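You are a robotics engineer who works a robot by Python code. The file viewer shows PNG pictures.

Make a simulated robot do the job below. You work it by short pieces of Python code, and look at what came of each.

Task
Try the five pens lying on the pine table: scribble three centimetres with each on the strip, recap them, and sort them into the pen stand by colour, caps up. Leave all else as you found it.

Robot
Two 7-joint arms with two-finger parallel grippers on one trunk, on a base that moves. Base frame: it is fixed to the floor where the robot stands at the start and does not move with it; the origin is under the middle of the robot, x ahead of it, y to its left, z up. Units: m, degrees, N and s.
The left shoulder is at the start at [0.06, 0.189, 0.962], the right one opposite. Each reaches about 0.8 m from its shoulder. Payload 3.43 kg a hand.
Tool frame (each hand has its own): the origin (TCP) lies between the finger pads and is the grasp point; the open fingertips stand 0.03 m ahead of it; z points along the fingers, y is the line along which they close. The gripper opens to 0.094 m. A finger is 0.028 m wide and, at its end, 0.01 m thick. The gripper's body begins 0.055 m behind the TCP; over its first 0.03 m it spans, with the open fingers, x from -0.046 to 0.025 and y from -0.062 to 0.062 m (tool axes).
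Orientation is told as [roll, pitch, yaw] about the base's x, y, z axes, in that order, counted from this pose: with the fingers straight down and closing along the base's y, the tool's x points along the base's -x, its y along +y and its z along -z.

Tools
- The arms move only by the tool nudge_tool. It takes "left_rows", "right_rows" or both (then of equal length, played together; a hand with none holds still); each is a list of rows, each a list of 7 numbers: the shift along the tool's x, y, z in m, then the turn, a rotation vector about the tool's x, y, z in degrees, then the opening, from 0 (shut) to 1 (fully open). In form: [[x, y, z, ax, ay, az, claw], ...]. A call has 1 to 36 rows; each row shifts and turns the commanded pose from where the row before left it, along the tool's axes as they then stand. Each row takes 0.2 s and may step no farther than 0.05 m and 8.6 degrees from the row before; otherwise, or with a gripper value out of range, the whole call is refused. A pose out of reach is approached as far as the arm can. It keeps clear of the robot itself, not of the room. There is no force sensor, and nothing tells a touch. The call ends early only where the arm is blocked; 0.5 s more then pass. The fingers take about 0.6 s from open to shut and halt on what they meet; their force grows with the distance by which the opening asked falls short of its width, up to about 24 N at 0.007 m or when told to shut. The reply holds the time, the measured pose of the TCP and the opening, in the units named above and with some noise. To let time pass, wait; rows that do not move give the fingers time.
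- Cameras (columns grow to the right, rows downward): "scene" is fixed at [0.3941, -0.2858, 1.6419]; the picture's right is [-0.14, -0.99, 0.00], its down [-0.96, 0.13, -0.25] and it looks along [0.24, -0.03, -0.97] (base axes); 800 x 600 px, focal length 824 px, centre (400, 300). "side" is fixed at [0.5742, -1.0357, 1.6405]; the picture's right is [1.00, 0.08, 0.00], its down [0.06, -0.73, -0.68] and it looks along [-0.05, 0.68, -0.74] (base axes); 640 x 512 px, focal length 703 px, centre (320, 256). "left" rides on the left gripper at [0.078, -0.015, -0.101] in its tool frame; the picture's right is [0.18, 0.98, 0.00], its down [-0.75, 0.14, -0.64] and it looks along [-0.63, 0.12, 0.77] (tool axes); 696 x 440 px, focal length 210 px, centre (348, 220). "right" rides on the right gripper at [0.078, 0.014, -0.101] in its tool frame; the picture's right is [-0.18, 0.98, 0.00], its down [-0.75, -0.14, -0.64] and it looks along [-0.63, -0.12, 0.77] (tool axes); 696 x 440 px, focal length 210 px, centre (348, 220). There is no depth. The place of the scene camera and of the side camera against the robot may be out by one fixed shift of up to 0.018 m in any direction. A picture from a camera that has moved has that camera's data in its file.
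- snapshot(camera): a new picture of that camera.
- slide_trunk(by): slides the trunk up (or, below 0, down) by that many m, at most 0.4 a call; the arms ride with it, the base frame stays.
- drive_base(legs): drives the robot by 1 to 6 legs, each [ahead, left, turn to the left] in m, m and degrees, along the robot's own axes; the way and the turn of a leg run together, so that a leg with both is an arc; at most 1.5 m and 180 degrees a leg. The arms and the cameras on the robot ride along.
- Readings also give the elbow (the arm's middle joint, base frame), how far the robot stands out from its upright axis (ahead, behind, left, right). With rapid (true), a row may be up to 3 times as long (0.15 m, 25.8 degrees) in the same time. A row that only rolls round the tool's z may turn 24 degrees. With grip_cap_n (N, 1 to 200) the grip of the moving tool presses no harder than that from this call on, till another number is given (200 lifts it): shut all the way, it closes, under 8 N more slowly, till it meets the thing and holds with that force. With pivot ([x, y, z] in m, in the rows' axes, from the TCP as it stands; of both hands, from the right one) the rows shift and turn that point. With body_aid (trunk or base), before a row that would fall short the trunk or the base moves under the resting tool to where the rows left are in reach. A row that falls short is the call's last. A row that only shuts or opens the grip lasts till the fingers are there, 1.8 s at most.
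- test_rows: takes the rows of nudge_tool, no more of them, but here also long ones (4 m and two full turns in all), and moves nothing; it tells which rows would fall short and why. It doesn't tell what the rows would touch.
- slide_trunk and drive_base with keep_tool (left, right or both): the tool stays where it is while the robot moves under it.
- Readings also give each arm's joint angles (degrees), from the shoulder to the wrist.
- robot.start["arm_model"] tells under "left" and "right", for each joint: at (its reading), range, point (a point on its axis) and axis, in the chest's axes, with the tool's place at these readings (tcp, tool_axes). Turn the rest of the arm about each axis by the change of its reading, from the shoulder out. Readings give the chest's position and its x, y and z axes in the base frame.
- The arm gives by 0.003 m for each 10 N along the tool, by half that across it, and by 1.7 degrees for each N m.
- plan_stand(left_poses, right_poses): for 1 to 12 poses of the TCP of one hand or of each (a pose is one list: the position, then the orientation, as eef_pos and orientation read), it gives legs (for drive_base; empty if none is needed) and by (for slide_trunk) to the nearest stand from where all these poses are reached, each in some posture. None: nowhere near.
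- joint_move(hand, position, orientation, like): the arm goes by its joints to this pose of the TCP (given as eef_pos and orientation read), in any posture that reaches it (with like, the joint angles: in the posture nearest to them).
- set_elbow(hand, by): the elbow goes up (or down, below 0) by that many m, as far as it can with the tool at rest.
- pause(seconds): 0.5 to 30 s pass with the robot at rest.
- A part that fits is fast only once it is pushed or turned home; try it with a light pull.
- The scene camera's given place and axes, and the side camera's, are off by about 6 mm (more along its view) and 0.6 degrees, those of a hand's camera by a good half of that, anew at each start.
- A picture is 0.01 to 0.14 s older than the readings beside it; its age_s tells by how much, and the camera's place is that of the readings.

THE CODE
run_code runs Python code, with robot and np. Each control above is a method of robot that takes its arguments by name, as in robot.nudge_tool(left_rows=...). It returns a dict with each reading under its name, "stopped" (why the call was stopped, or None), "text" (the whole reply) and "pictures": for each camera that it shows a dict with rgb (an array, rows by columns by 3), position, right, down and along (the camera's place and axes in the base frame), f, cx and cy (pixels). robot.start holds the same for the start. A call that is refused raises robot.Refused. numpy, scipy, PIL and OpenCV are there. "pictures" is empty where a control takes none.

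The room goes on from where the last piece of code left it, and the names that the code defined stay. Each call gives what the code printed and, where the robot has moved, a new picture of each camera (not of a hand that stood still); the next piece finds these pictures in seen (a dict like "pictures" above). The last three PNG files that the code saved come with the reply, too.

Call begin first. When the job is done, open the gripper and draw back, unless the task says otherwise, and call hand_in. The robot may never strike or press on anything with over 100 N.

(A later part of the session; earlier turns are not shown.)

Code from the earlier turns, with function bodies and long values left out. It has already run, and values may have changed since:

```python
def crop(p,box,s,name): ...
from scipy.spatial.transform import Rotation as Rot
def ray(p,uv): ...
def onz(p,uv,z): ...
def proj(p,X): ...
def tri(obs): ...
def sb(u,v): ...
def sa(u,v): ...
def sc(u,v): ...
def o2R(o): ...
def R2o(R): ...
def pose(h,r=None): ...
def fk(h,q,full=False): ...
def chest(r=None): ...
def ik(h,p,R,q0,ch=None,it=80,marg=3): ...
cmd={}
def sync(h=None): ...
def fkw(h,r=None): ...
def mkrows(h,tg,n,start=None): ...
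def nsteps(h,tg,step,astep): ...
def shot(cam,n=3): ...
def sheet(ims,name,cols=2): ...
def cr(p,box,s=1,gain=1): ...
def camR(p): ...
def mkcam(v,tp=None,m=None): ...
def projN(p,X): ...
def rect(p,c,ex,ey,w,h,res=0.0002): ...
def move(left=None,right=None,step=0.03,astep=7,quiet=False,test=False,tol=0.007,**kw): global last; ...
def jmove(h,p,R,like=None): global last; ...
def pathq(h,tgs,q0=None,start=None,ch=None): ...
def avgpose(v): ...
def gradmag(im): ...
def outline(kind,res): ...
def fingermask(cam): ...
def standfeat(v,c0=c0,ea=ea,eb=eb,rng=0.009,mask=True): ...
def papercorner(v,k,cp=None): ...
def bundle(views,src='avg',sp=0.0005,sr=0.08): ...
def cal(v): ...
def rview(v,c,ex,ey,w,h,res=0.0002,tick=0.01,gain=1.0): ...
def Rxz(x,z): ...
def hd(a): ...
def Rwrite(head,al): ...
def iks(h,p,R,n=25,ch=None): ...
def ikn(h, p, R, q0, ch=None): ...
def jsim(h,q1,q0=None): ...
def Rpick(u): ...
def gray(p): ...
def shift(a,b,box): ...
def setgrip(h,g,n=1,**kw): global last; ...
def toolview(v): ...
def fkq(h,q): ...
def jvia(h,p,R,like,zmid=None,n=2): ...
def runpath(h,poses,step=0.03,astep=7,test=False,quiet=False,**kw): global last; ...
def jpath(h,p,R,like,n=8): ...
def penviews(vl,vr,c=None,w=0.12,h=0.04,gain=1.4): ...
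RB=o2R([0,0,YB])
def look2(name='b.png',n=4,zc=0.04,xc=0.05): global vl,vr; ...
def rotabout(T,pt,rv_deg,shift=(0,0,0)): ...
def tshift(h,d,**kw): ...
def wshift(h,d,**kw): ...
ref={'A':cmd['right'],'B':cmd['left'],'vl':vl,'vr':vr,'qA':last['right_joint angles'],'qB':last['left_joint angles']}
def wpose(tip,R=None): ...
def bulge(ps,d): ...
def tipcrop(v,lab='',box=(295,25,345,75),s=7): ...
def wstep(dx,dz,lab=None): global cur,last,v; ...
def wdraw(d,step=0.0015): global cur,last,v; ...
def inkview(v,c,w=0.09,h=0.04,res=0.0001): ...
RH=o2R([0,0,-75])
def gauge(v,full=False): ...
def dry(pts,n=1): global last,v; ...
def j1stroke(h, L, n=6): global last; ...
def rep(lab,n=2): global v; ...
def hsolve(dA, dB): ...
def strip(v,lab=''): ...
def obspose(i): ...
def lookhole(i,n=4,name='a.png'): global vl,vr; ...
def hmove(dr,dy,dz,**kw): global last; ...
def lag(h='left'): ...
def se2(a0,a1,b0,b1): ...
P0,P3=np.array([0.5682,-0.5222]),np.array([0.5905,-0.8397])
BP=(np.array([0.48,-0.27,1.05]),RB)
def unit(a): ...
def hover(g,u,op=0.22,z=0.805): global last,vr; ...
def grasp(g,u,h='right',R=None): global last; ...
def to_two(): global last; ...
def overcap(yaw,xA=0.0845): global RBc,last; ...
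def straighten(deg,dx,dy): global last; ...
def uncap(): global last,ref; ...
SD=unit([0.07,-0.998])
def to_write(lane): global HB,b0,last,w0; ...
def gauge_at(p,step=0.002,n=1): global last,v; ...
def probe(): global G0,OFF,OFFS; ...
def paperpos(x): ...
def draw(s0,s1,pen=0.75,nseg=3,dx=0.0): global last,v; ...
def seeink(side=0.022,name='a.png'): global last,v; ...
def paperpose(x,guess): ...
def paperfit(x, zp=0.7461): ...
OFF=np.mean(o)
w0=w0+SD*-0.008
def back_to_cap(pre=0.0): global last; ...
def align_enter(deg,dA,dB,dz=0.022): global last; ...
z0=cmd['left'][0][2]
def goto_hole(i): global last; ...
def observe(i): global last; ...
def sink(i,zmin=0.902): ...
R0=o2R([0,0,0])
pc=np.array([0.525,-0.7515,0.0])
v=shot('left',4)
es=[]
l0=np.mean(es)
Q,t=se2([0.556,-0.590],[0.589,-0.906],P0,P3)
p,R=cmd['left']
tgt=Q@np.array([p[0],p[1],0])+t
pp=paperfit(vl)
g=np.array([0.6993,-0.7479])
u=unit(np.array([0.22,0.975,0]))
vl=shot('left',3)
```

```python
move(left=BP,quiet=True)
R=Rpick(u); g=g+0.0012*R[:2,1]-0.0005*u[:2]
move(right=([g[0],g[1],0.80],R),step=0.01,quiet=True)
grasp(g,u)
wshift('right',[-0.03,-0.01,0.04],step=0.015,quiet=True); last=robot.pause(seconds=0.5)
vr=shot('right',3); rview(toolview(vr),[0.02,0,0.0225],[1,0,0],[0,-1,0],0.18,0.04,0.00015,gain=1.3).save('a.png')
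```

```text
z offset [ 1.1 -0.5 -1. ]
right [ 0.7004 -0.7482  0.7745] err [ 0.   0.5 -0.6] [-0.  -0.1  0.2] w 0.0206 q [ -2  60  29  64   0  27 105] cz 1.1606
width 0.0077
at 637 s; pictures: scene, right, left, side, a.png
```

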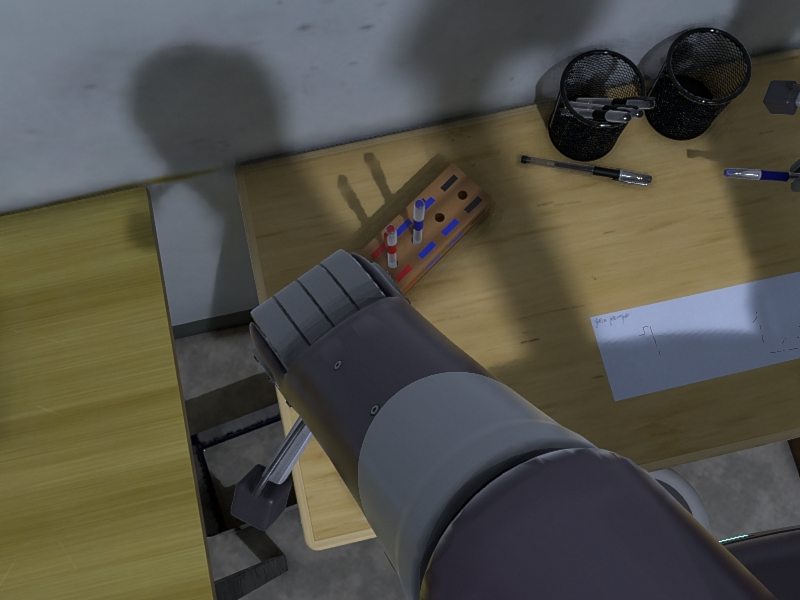

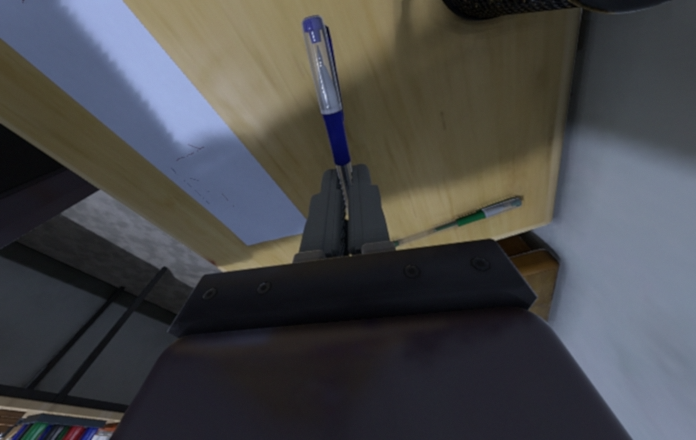

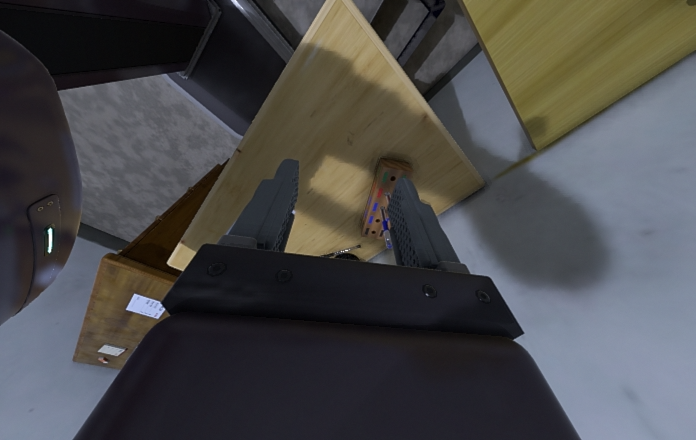

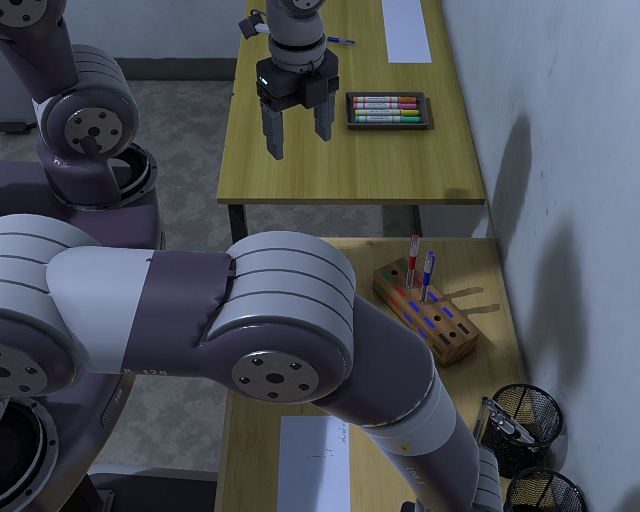

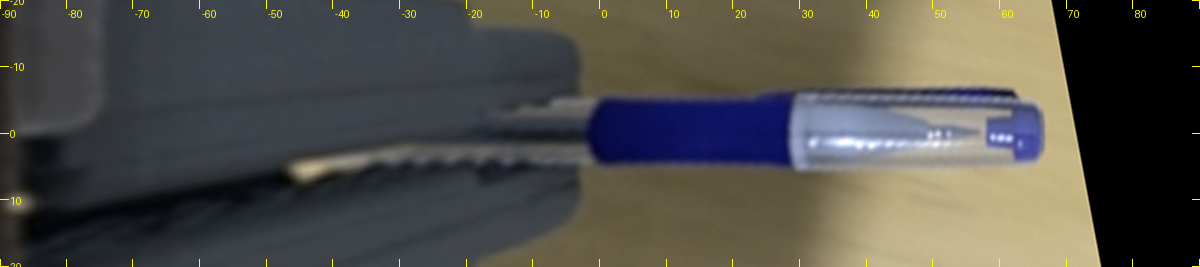

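```python
to_two(); overcap(8,xA=0.0862)
```

```text
right [ 0.4983 -0.5991  0.9797] err [-1.7  0.9 -0.3] [-0.1  0.   0.1] w 0.0077 q [-34   6  37 111   0  26 137] cz 1.1597
J right [ 0.5584 -0.5571  0.9925] err [ 0.5  0.3 -0.6] [-0.1  0.1 -0.1] q [-34   4  40 109  -2   6 140] cz 1.1597 None
J right [ 0.6273 -0.5084  1.0545] err [-0.9  0.6 -1.5] [0.  0.1 0.2] q [-34   4  41 109   0 -25 137] cz 1.1637 None
right [ 0.5127 -0.5454  0.9186] err [-0.6 -0.3 -1.4] [ 0.2 -0.1  0.1] w 0.0077 q [ -7  48  61  88 -69 -96 164] cz 1.1658
left [ 0.5199 -0.523   1.0116] err [0.8 0.2 0.9] [ 0.  -0.1  0.1] w 0.0232 q [-26   0  39 109   0  32  35] cz 1.1697
at 651 s; pictures: scene, right, left, side, b.png
```

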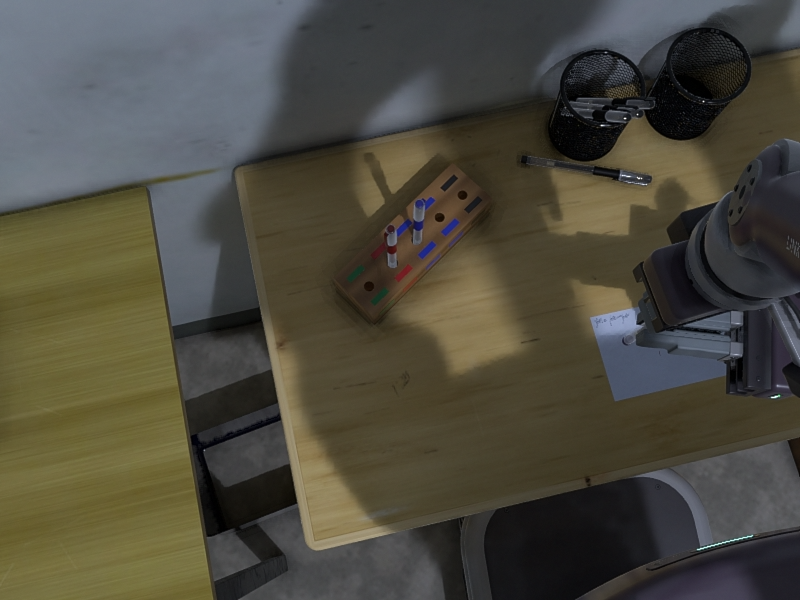

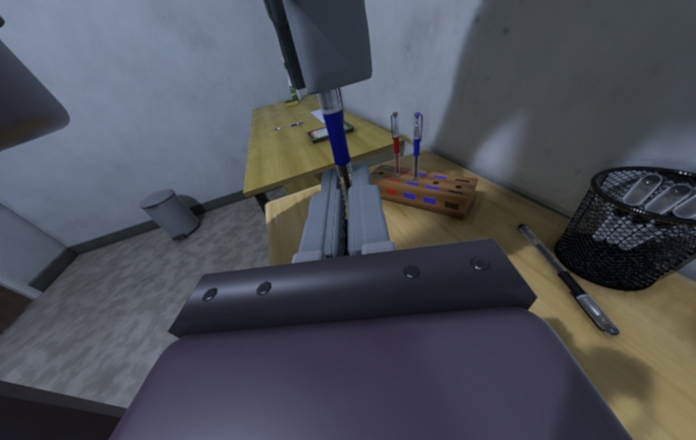

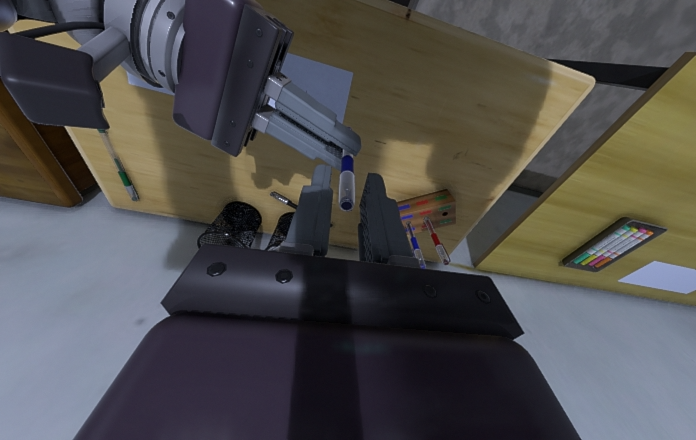

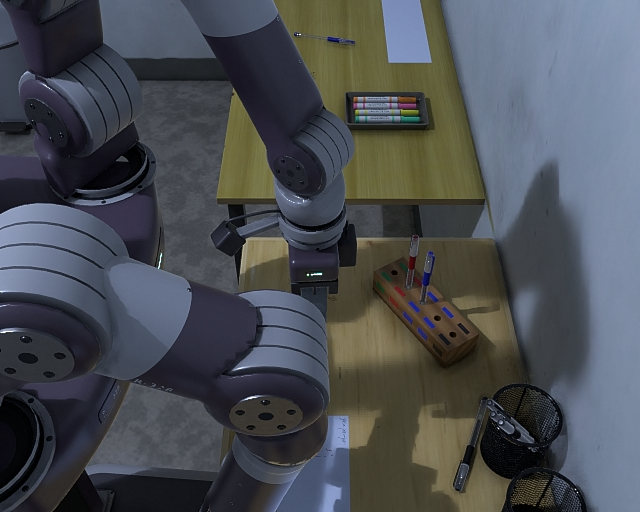

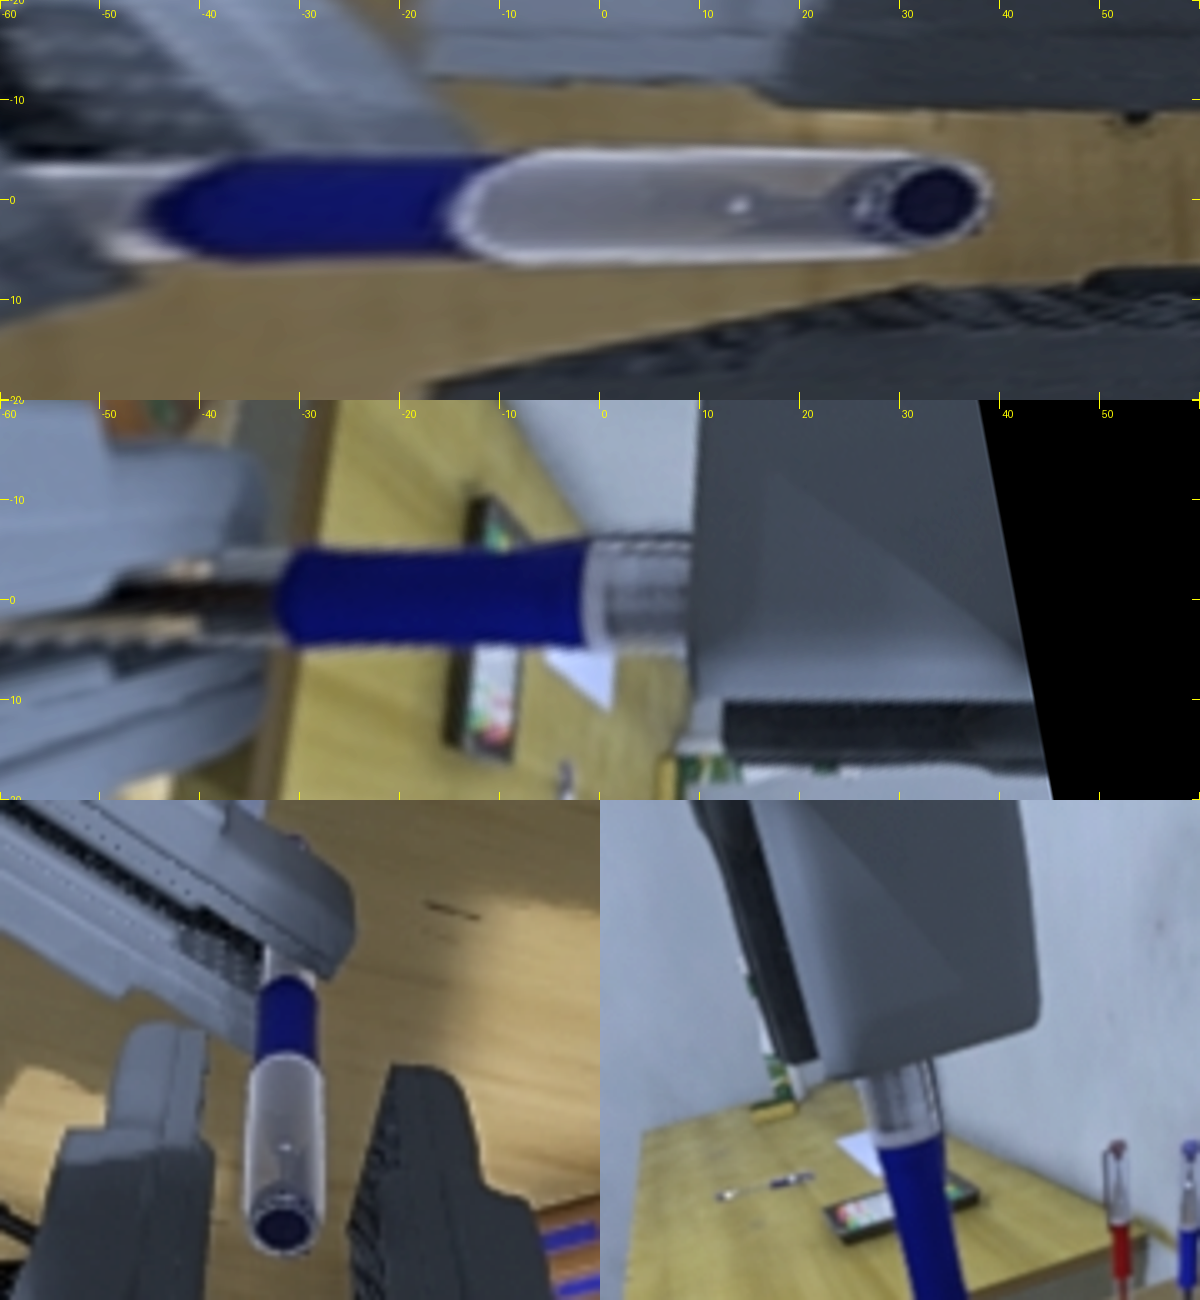

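```python
straighten(-0.6,0,0); uncap()
```

```text
cap width 0.0103
0.004 1.8 1.4 0.0103 0.0077
0.008 1.9 1.7 0.0103 0.0077
0.012 1.5 1.8 0.0103 0.0077
left [ 0.5193 -0.522   1.0472] err [0.2 1.2 0.5] [0.  0.  0.1] w 0.0103 q [-26  -3  36 109   0  38  34] cz 1.1697
at 660 s; pictures: scene, right, left, side, a.png, b.png
```

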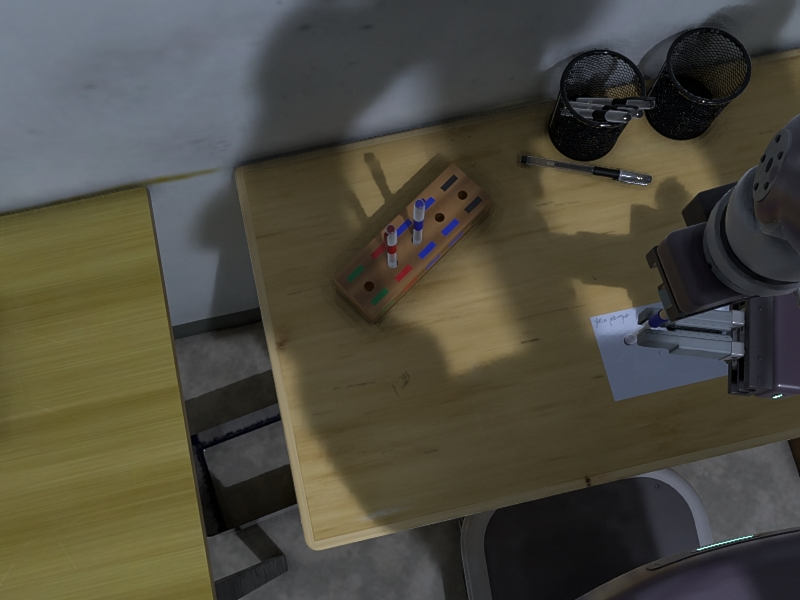

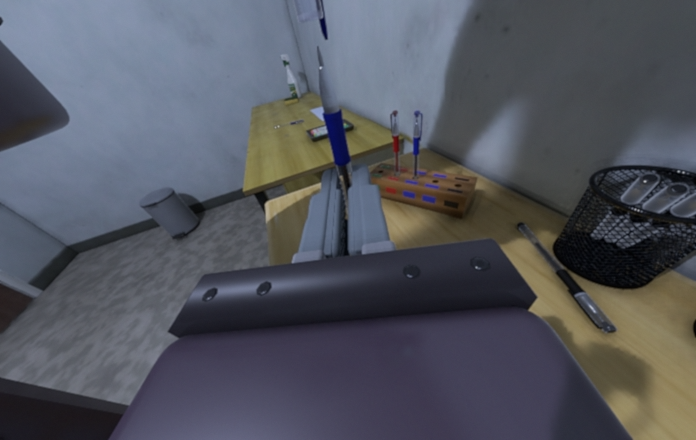

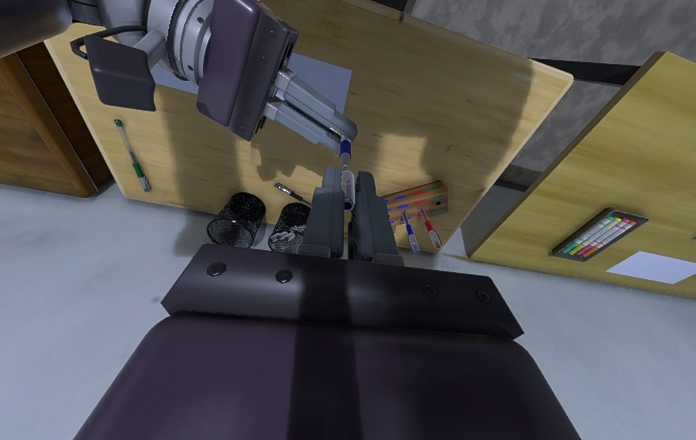

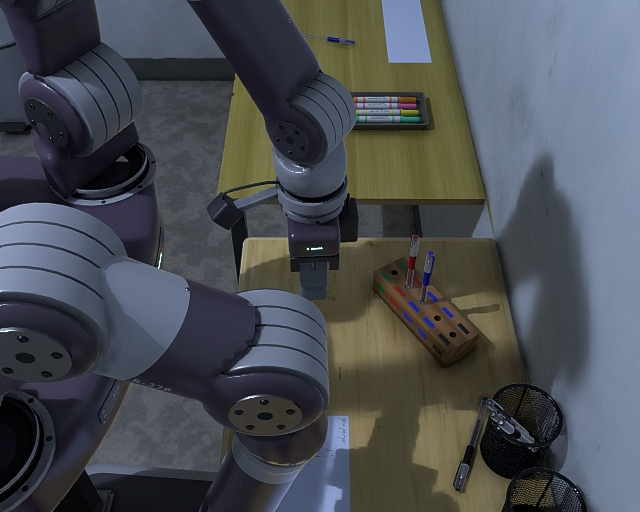

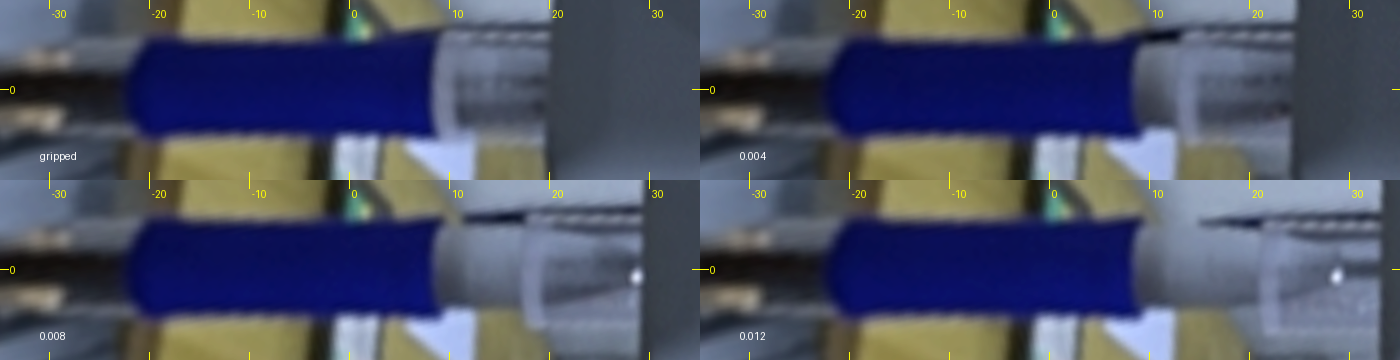

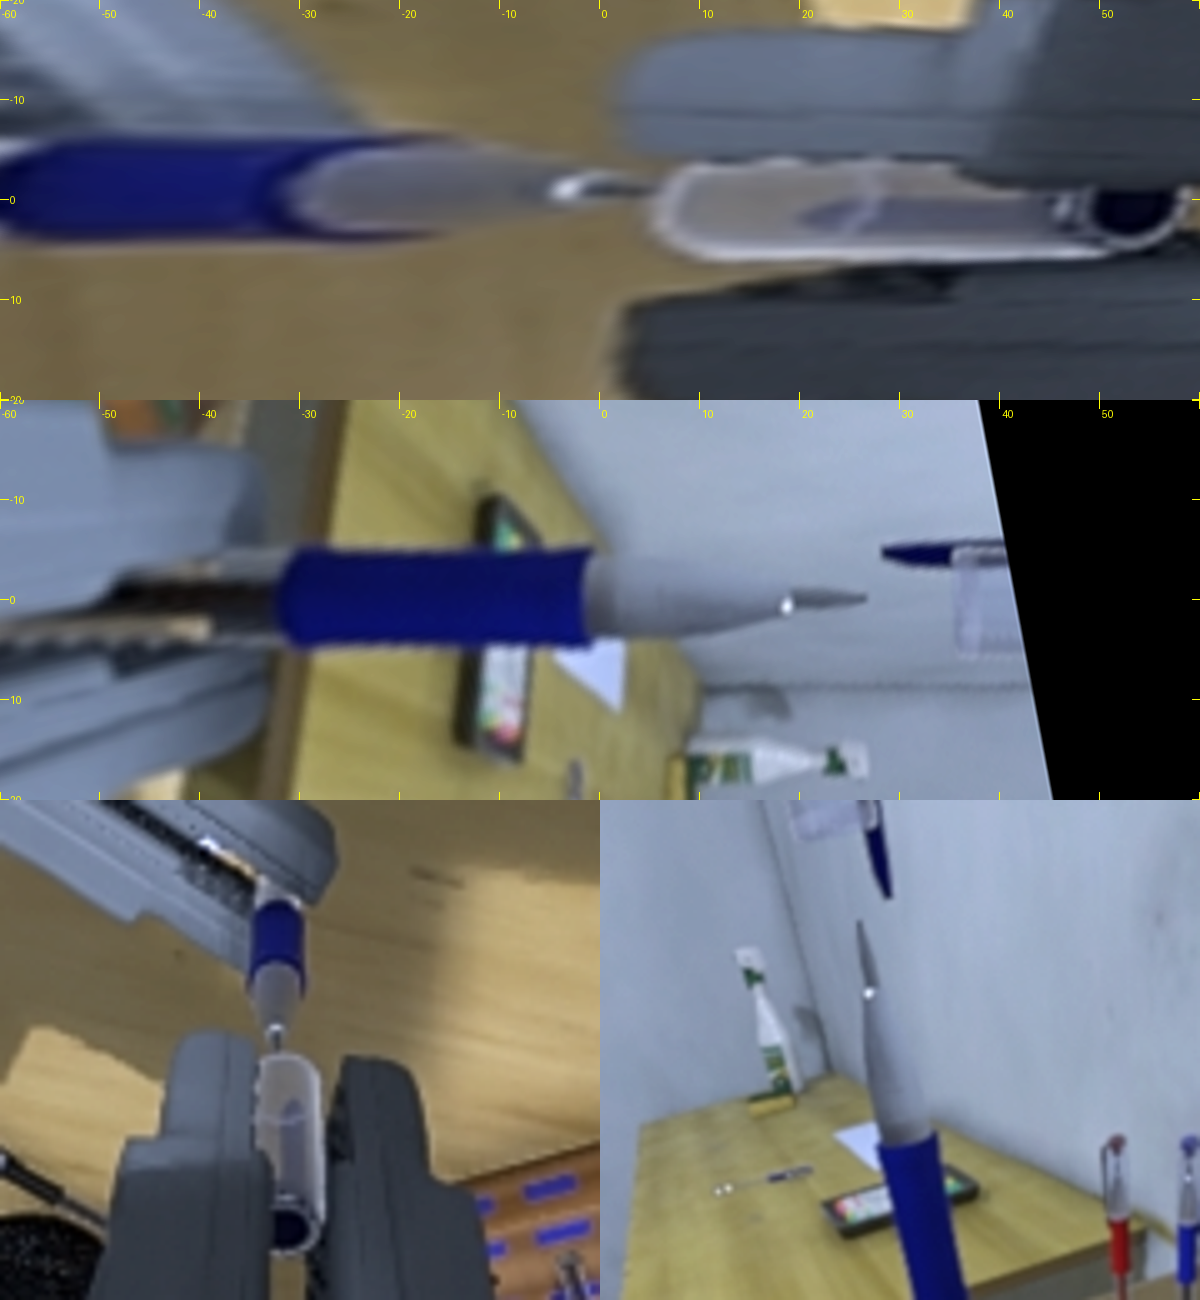

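```python
TIP=np.array([0.0775,0.0002,0.0225])
def to_write2(lane,y0=-0.772):
    global w0,last
    wshift('left',[0,0,0.015],step=0.01,quiet=True); move(left=([0.51,-0.38,1.06],RH),quiet=True)
    T=wpose([0.52,-0.60,0.846]); runpath('right',bulge(jpath('right',T[0],T[1],[-4,29,54,100,-84,-60,-4]),[0.03,0,0]))
    w0=np.array([lane,y0,0.7463]); move(right=wpose(w0-SD*0.04+[0,0,0.025]))
    move(left=([0.53,-0.48,0.95],RH),quiet=True); move(left=([0.56,-0.55,0.88],o2R([0,0,0])),quiet=True)
def probe2():
    global OFF,G0,OFFS,hs
    move(right=wpose(w0-SD*0.04+[0,0,0.008]),step=0.01,quiet=True); g=gauge_at(w0-SD*0.04+[0,0,0.006]); print('first',g-6); h0=min(5,4.0-(g-6)); OFFS=[]
    for s in (0.04,0.032,0.024,0.016,0.008,0.0):
        g=gauge_at(w0-SD*s+[0,0,h0/1000]); OFFS.append((s,g-h0,lag('right')))
    OFFS=np.array(OFFS); print(OFFS.T.round(3)); OFF=OFFS[:,1].mean()
    gs=[]
    for h in np.arange(1.5-OFF,-2.0-OFF,-0.5):
        g=gauge_at(w0+[0,0,h/1000],n=2); gs.append(g); print('h %.1f g %.2f excess %.2f lag %.1f'%(h,g,g-h-OFF,lag('right')))
        if g-h-OFF>0.9 and len(gs)>1 and abs(gs[-2]-g)<0.2: break
    G0=np.mean(gs[-2:]); hs=h; print('OFF',OFF,'G0',G0)
print(RH,SD)
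to_write2(0.545); probe2()
```

```text
[[-0.2588  0.9659  0.    ]
 [ 0.9659  0.2588  0.    ]
 [ 0.      0.     -1.    ]] [ 0.07   -0.9975  0.    ]
right [ 0.5201 -0.5817  0.9242] err [-0.1 -1.  -0.2] [0.  0.3 0.1] w 0.0077 q [ -2  10  82  76 -95 -60  14] cz 1.169
right [ 0.5444 -0.7132  0.8475] err [ 2.  -0.4 -2.2] [ 0.  -0.1  0.2] w 0.0077 q [  22   34   74   60 -118  -65   12] cz 1.1611
first 1.623569265175938
[[0.04  0.032 0.024 0.016 0.008 0.   ]
 [2.334 2.146 2.014 2.322 2.719 2.518]
 [0.96  0.977 0.568 0.971 1.214 1.033]]
h -0.8 g 0.97 excess -0.53 lag 0.5
h -1.3 g 0.90 excess -0.10 lag 0.8
h -1.8 g 0.90 excess 0.40 lag 1.0
h -2.3 g 0.90 excess 0.90 lag 1.7
h -2.8 g 0.88 excess 1.38 lag 2.2
OFF 2.342173849512605 G0 0.8895415947028598
at 692 s; pictures: scene, right, left, side
```

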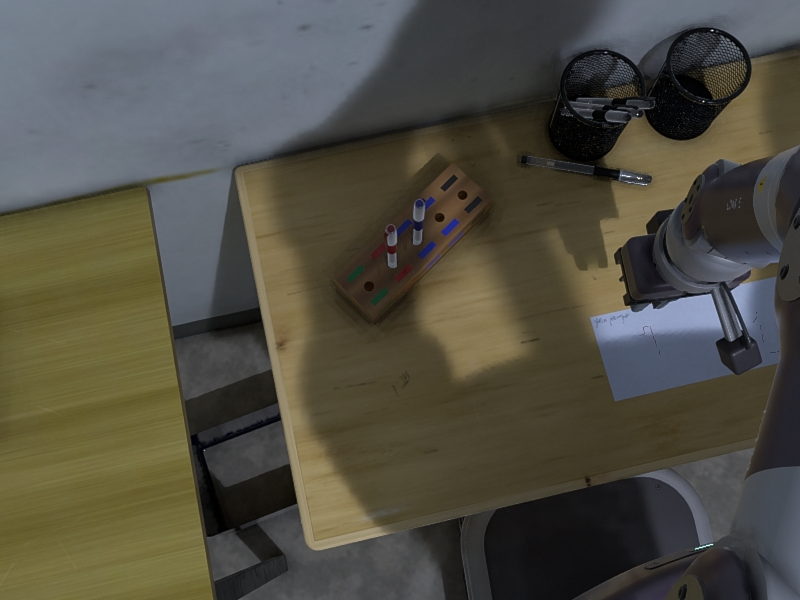

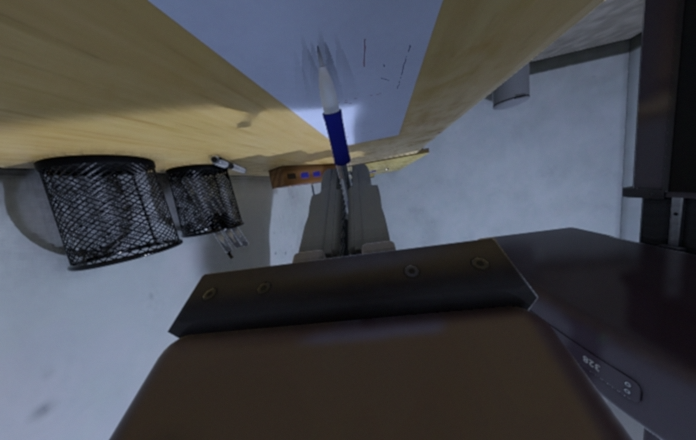

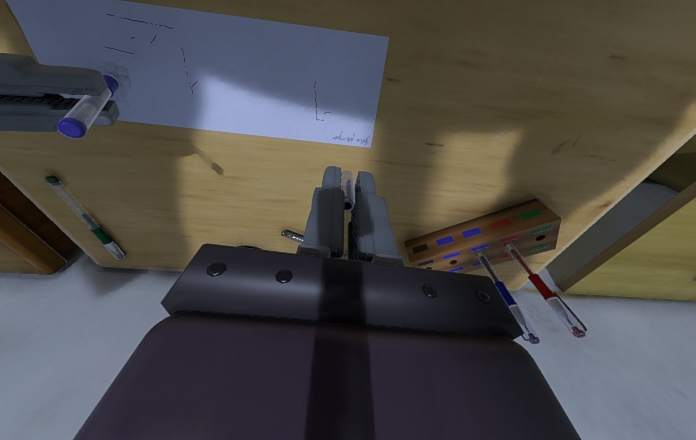

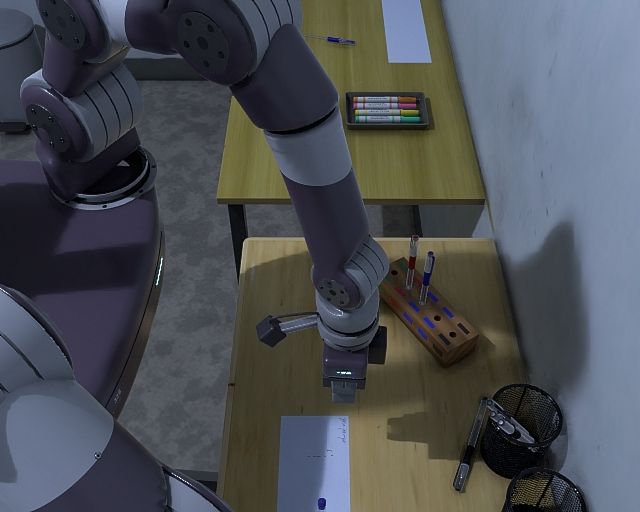

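```python
def pull(h0,h1,L=0.039,nseg=4):
    global last,v
    b0=shot('left',2)
    for k in range(1,nseg+1):
        f=k/nseg; g=gauge_at(w0-SD*L*f+[0,0,(h0+(h1-h0)*f)/1000],step=0.0015)
        print('s %.1f g %.2f lag %.1f paper px'%(L*f*1000,g,lag('right')),shift(b0,shot('left',2),(325,118,378,152)).round(2))
def seeink2(L=0.039):
    global last,v
    wshift('right',[0,0,0.008],step=0.004,quiet=True)
    move(right=wpose(w0+SD*0.02+[-0.02,0,0.008]),step=0.02,quiet=True); last=robot.pause(seconds=0.5); v=shot('right',4)
    inkview(v,[*(w0-SD*L/2)[:2],0.7461],w=0.07,h=0.07).save('a.png')
pull(-2.6,-3.2); seeink2()
```

```text
s 9.8 g 0.46 lag 1.4 paper px [0.2  0.02]
s 19.5 g 0.22 lag 1.8 paper px [-0.06  0.05]
s 29.2 g -0.06 lag 1.3 paper px [-0.55  0.07]
s 39.0 g -0.19 lag 2.2 paper px [-1.03 -0.03]
at 704 s; pictures: scene, right, side, a.png
```

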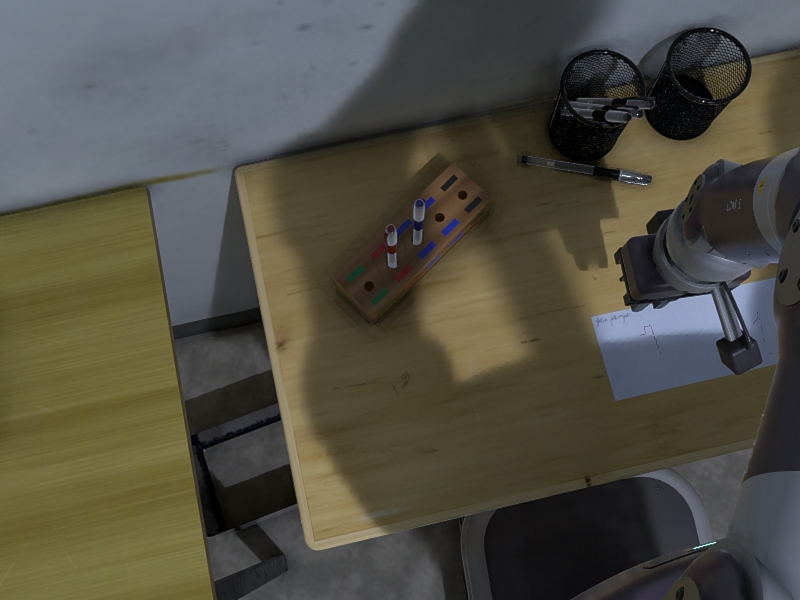

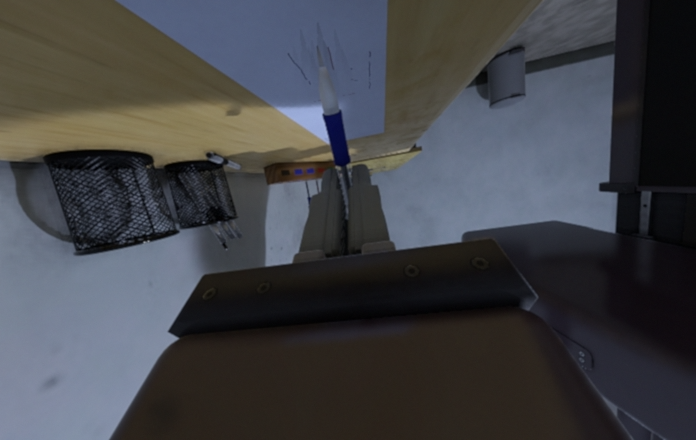

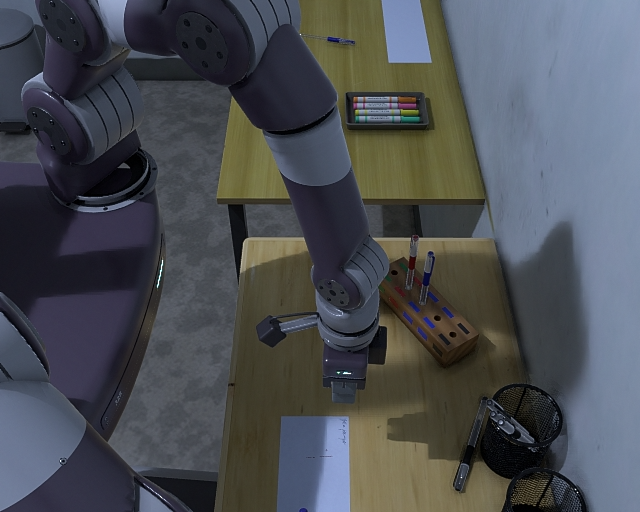

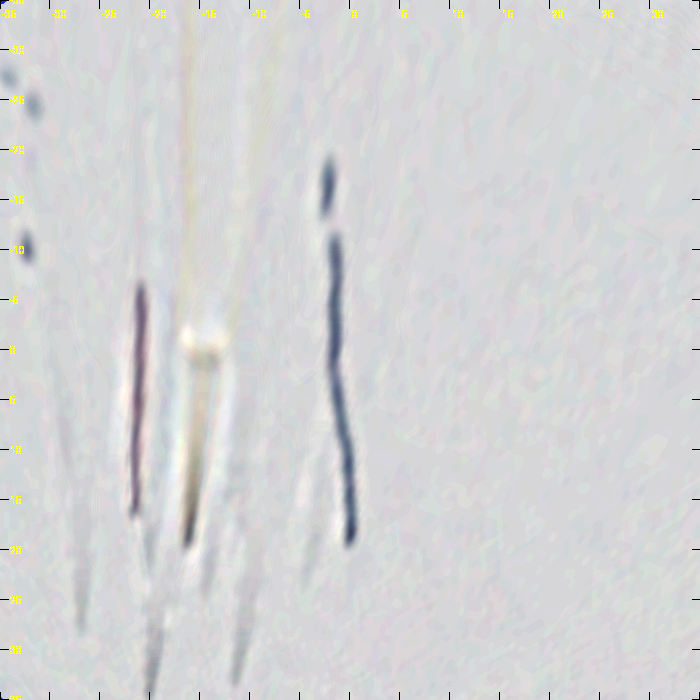

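```python
move(left=([0.53,-0.48,0.95],RH),quiet=True); back_to_cap(pre=2.0)
```

```text
right [ 0.5127 -0.546   0.9197] err [-0.4 -0.1 -1.3] [-0.2  0.1 -0.3] w 0.0077 q [ -7  46  58  94 -68 -94 164] cz 1.1592
left [ 0.5195 -0.5235  1.0503] err [ 0.4 -0.3  1.6] [0.2 0.  0.2] w 0.0103 q [-26  -1  31 112   0  38  35] cz 1.1679
at 723 s; pictures: scene, right, left, side, b.png
```

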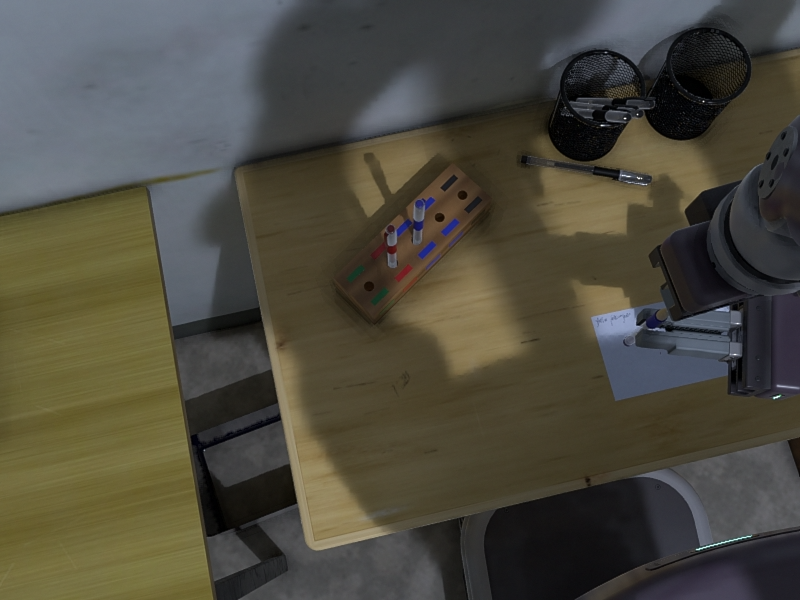

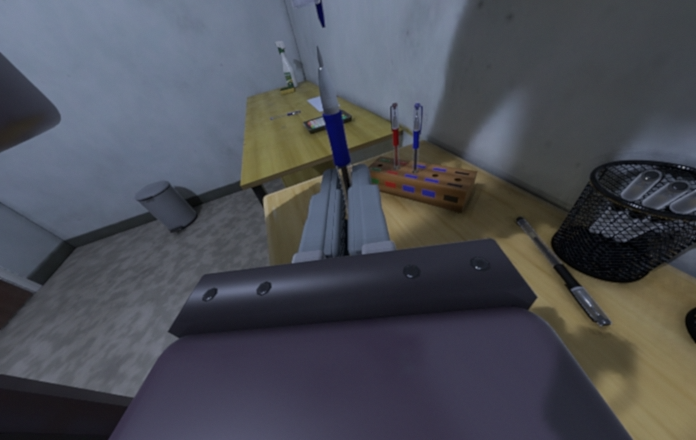

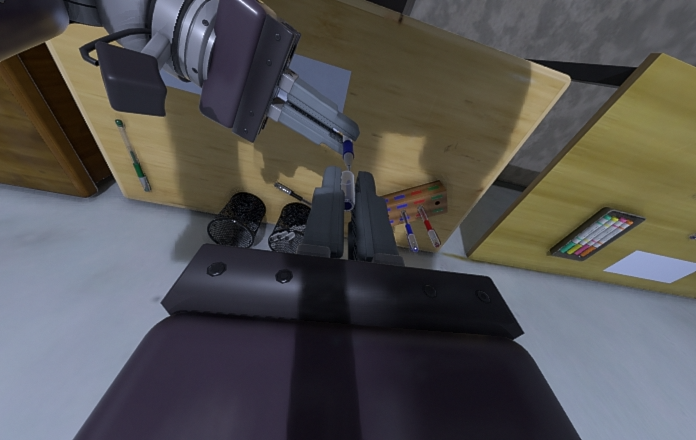

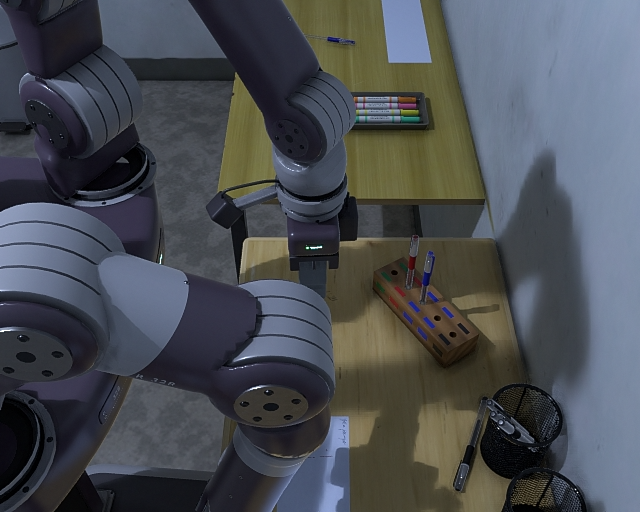

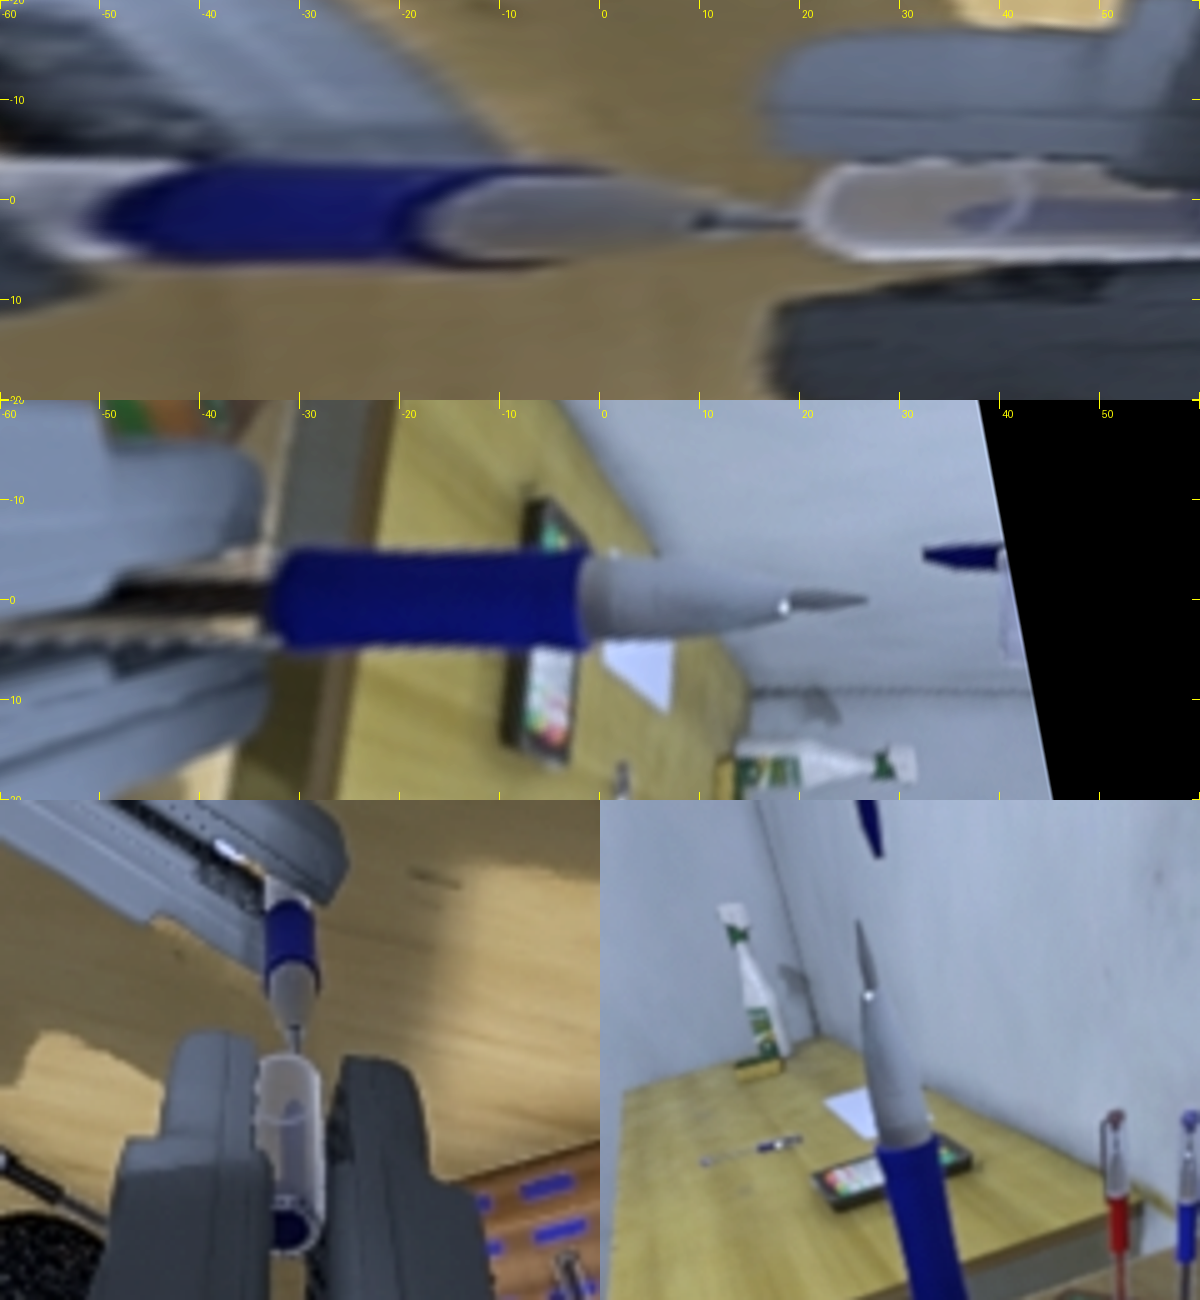

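```python
align_enter(0.7,0.7,0.6,dz=0.022)
```

```text
at 726 s; pictures: scene, right, left, side, b.png
```

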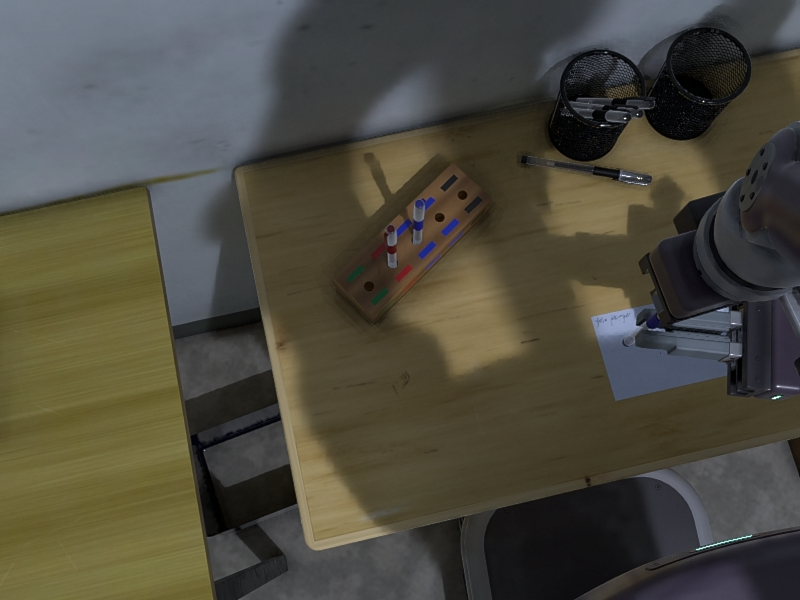

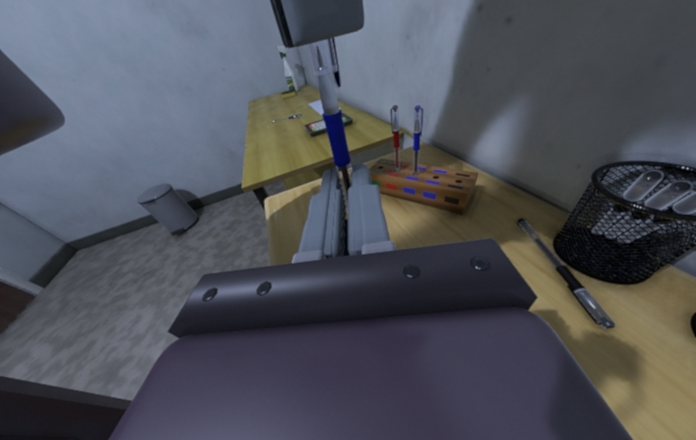

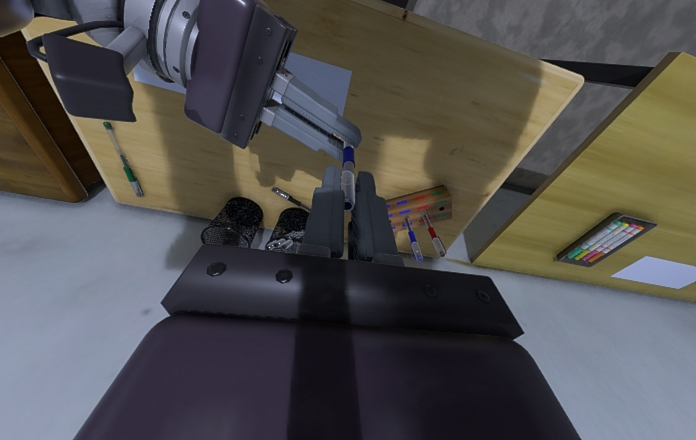

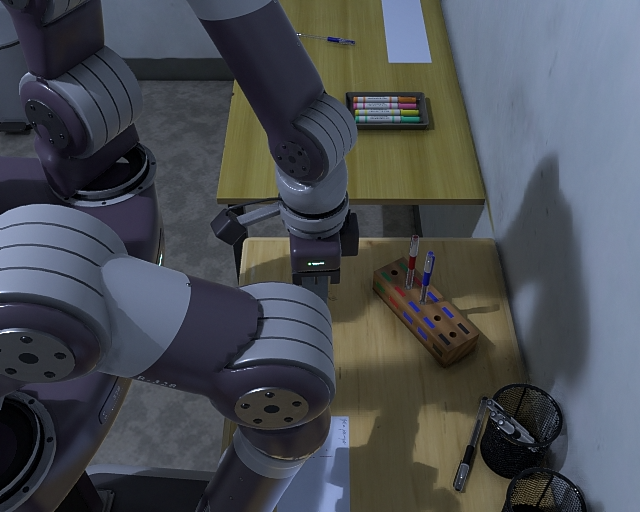

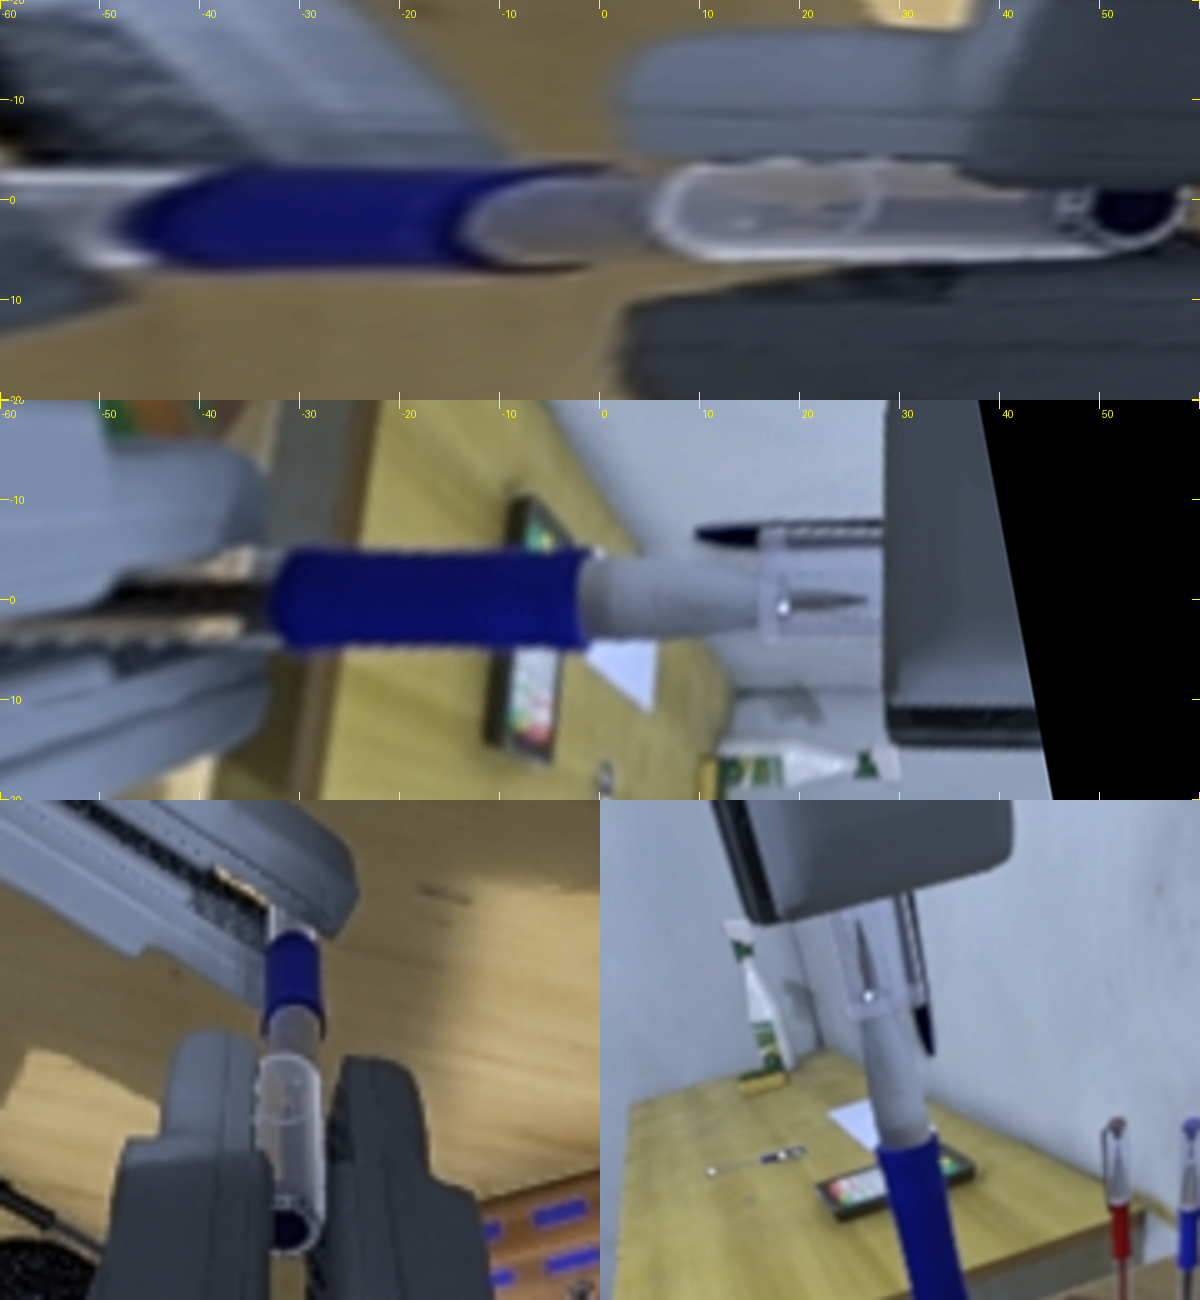

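```python
def seat(dA,dB,gap):
    global z0,last
    wshift('left',hsolve(dA/1000,dB/1000),quiet=True); last=robot.pause(seconds=0.5)
    z0=cmd['left'][0][2]; print(z0,round(lag(),1),round(lag('right'),1))
    ims=[strip(shot('right',2),'0')]
    for d in (gap-12,gap-8,gap-4,gap-1.5,gap+0.5):
        p,R=cmd['left']; move(left=([p[0],p[1],z0-d/1000],R),step=0.002,quiet=True); last=robot.pause(seconds=0.5)
        ims.append(strip(shot('right',2),'%.1f'%d)); print(round(d,1),round(lag(),1),round(lag('right'),1),last['left_grip_width'],last['right_grip_width'])
        if lag()-lag('right')>3.5: break
    sheet(ims,'a.png',2)
def press(gap):
    global last
    ims=[strip(ref['vr'],'orig')]
    for d in (gap+2.5,gap+4.5,gap+6.5,gap+0.5,gap-2.7,gap):
        p,R=cmd['left']; move(left=([p[0],p[1],z0-d/1000],R),step=0.002,quiet=True); last=robot.pause(seconds=0.5)
        if d!=gap+2.5: ims.append(strip(shot('right',2),'%.1f'%d))
        print(round(d,1),round(lag(),1),round(lag('right'),1),last['left_grip_width'],last['right_grip_width'])
    sheet(ims,'a.png',2)
seat(-1.1,0.8,17.8)
```

```text
1.0267 2.1 0.8
5.8 2.4 0.8 0.0103 0.0077
9.8 1.8 0.8 0.0103 0.0077
13.8 2.4 0.8 0.0103 0.0077
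16.3 2.1 0.8 0.0103 0.0077
18.3 3.1 0.8 0.0103 0.0077
at 733 s; pictures: scene, left, side, a.png
```

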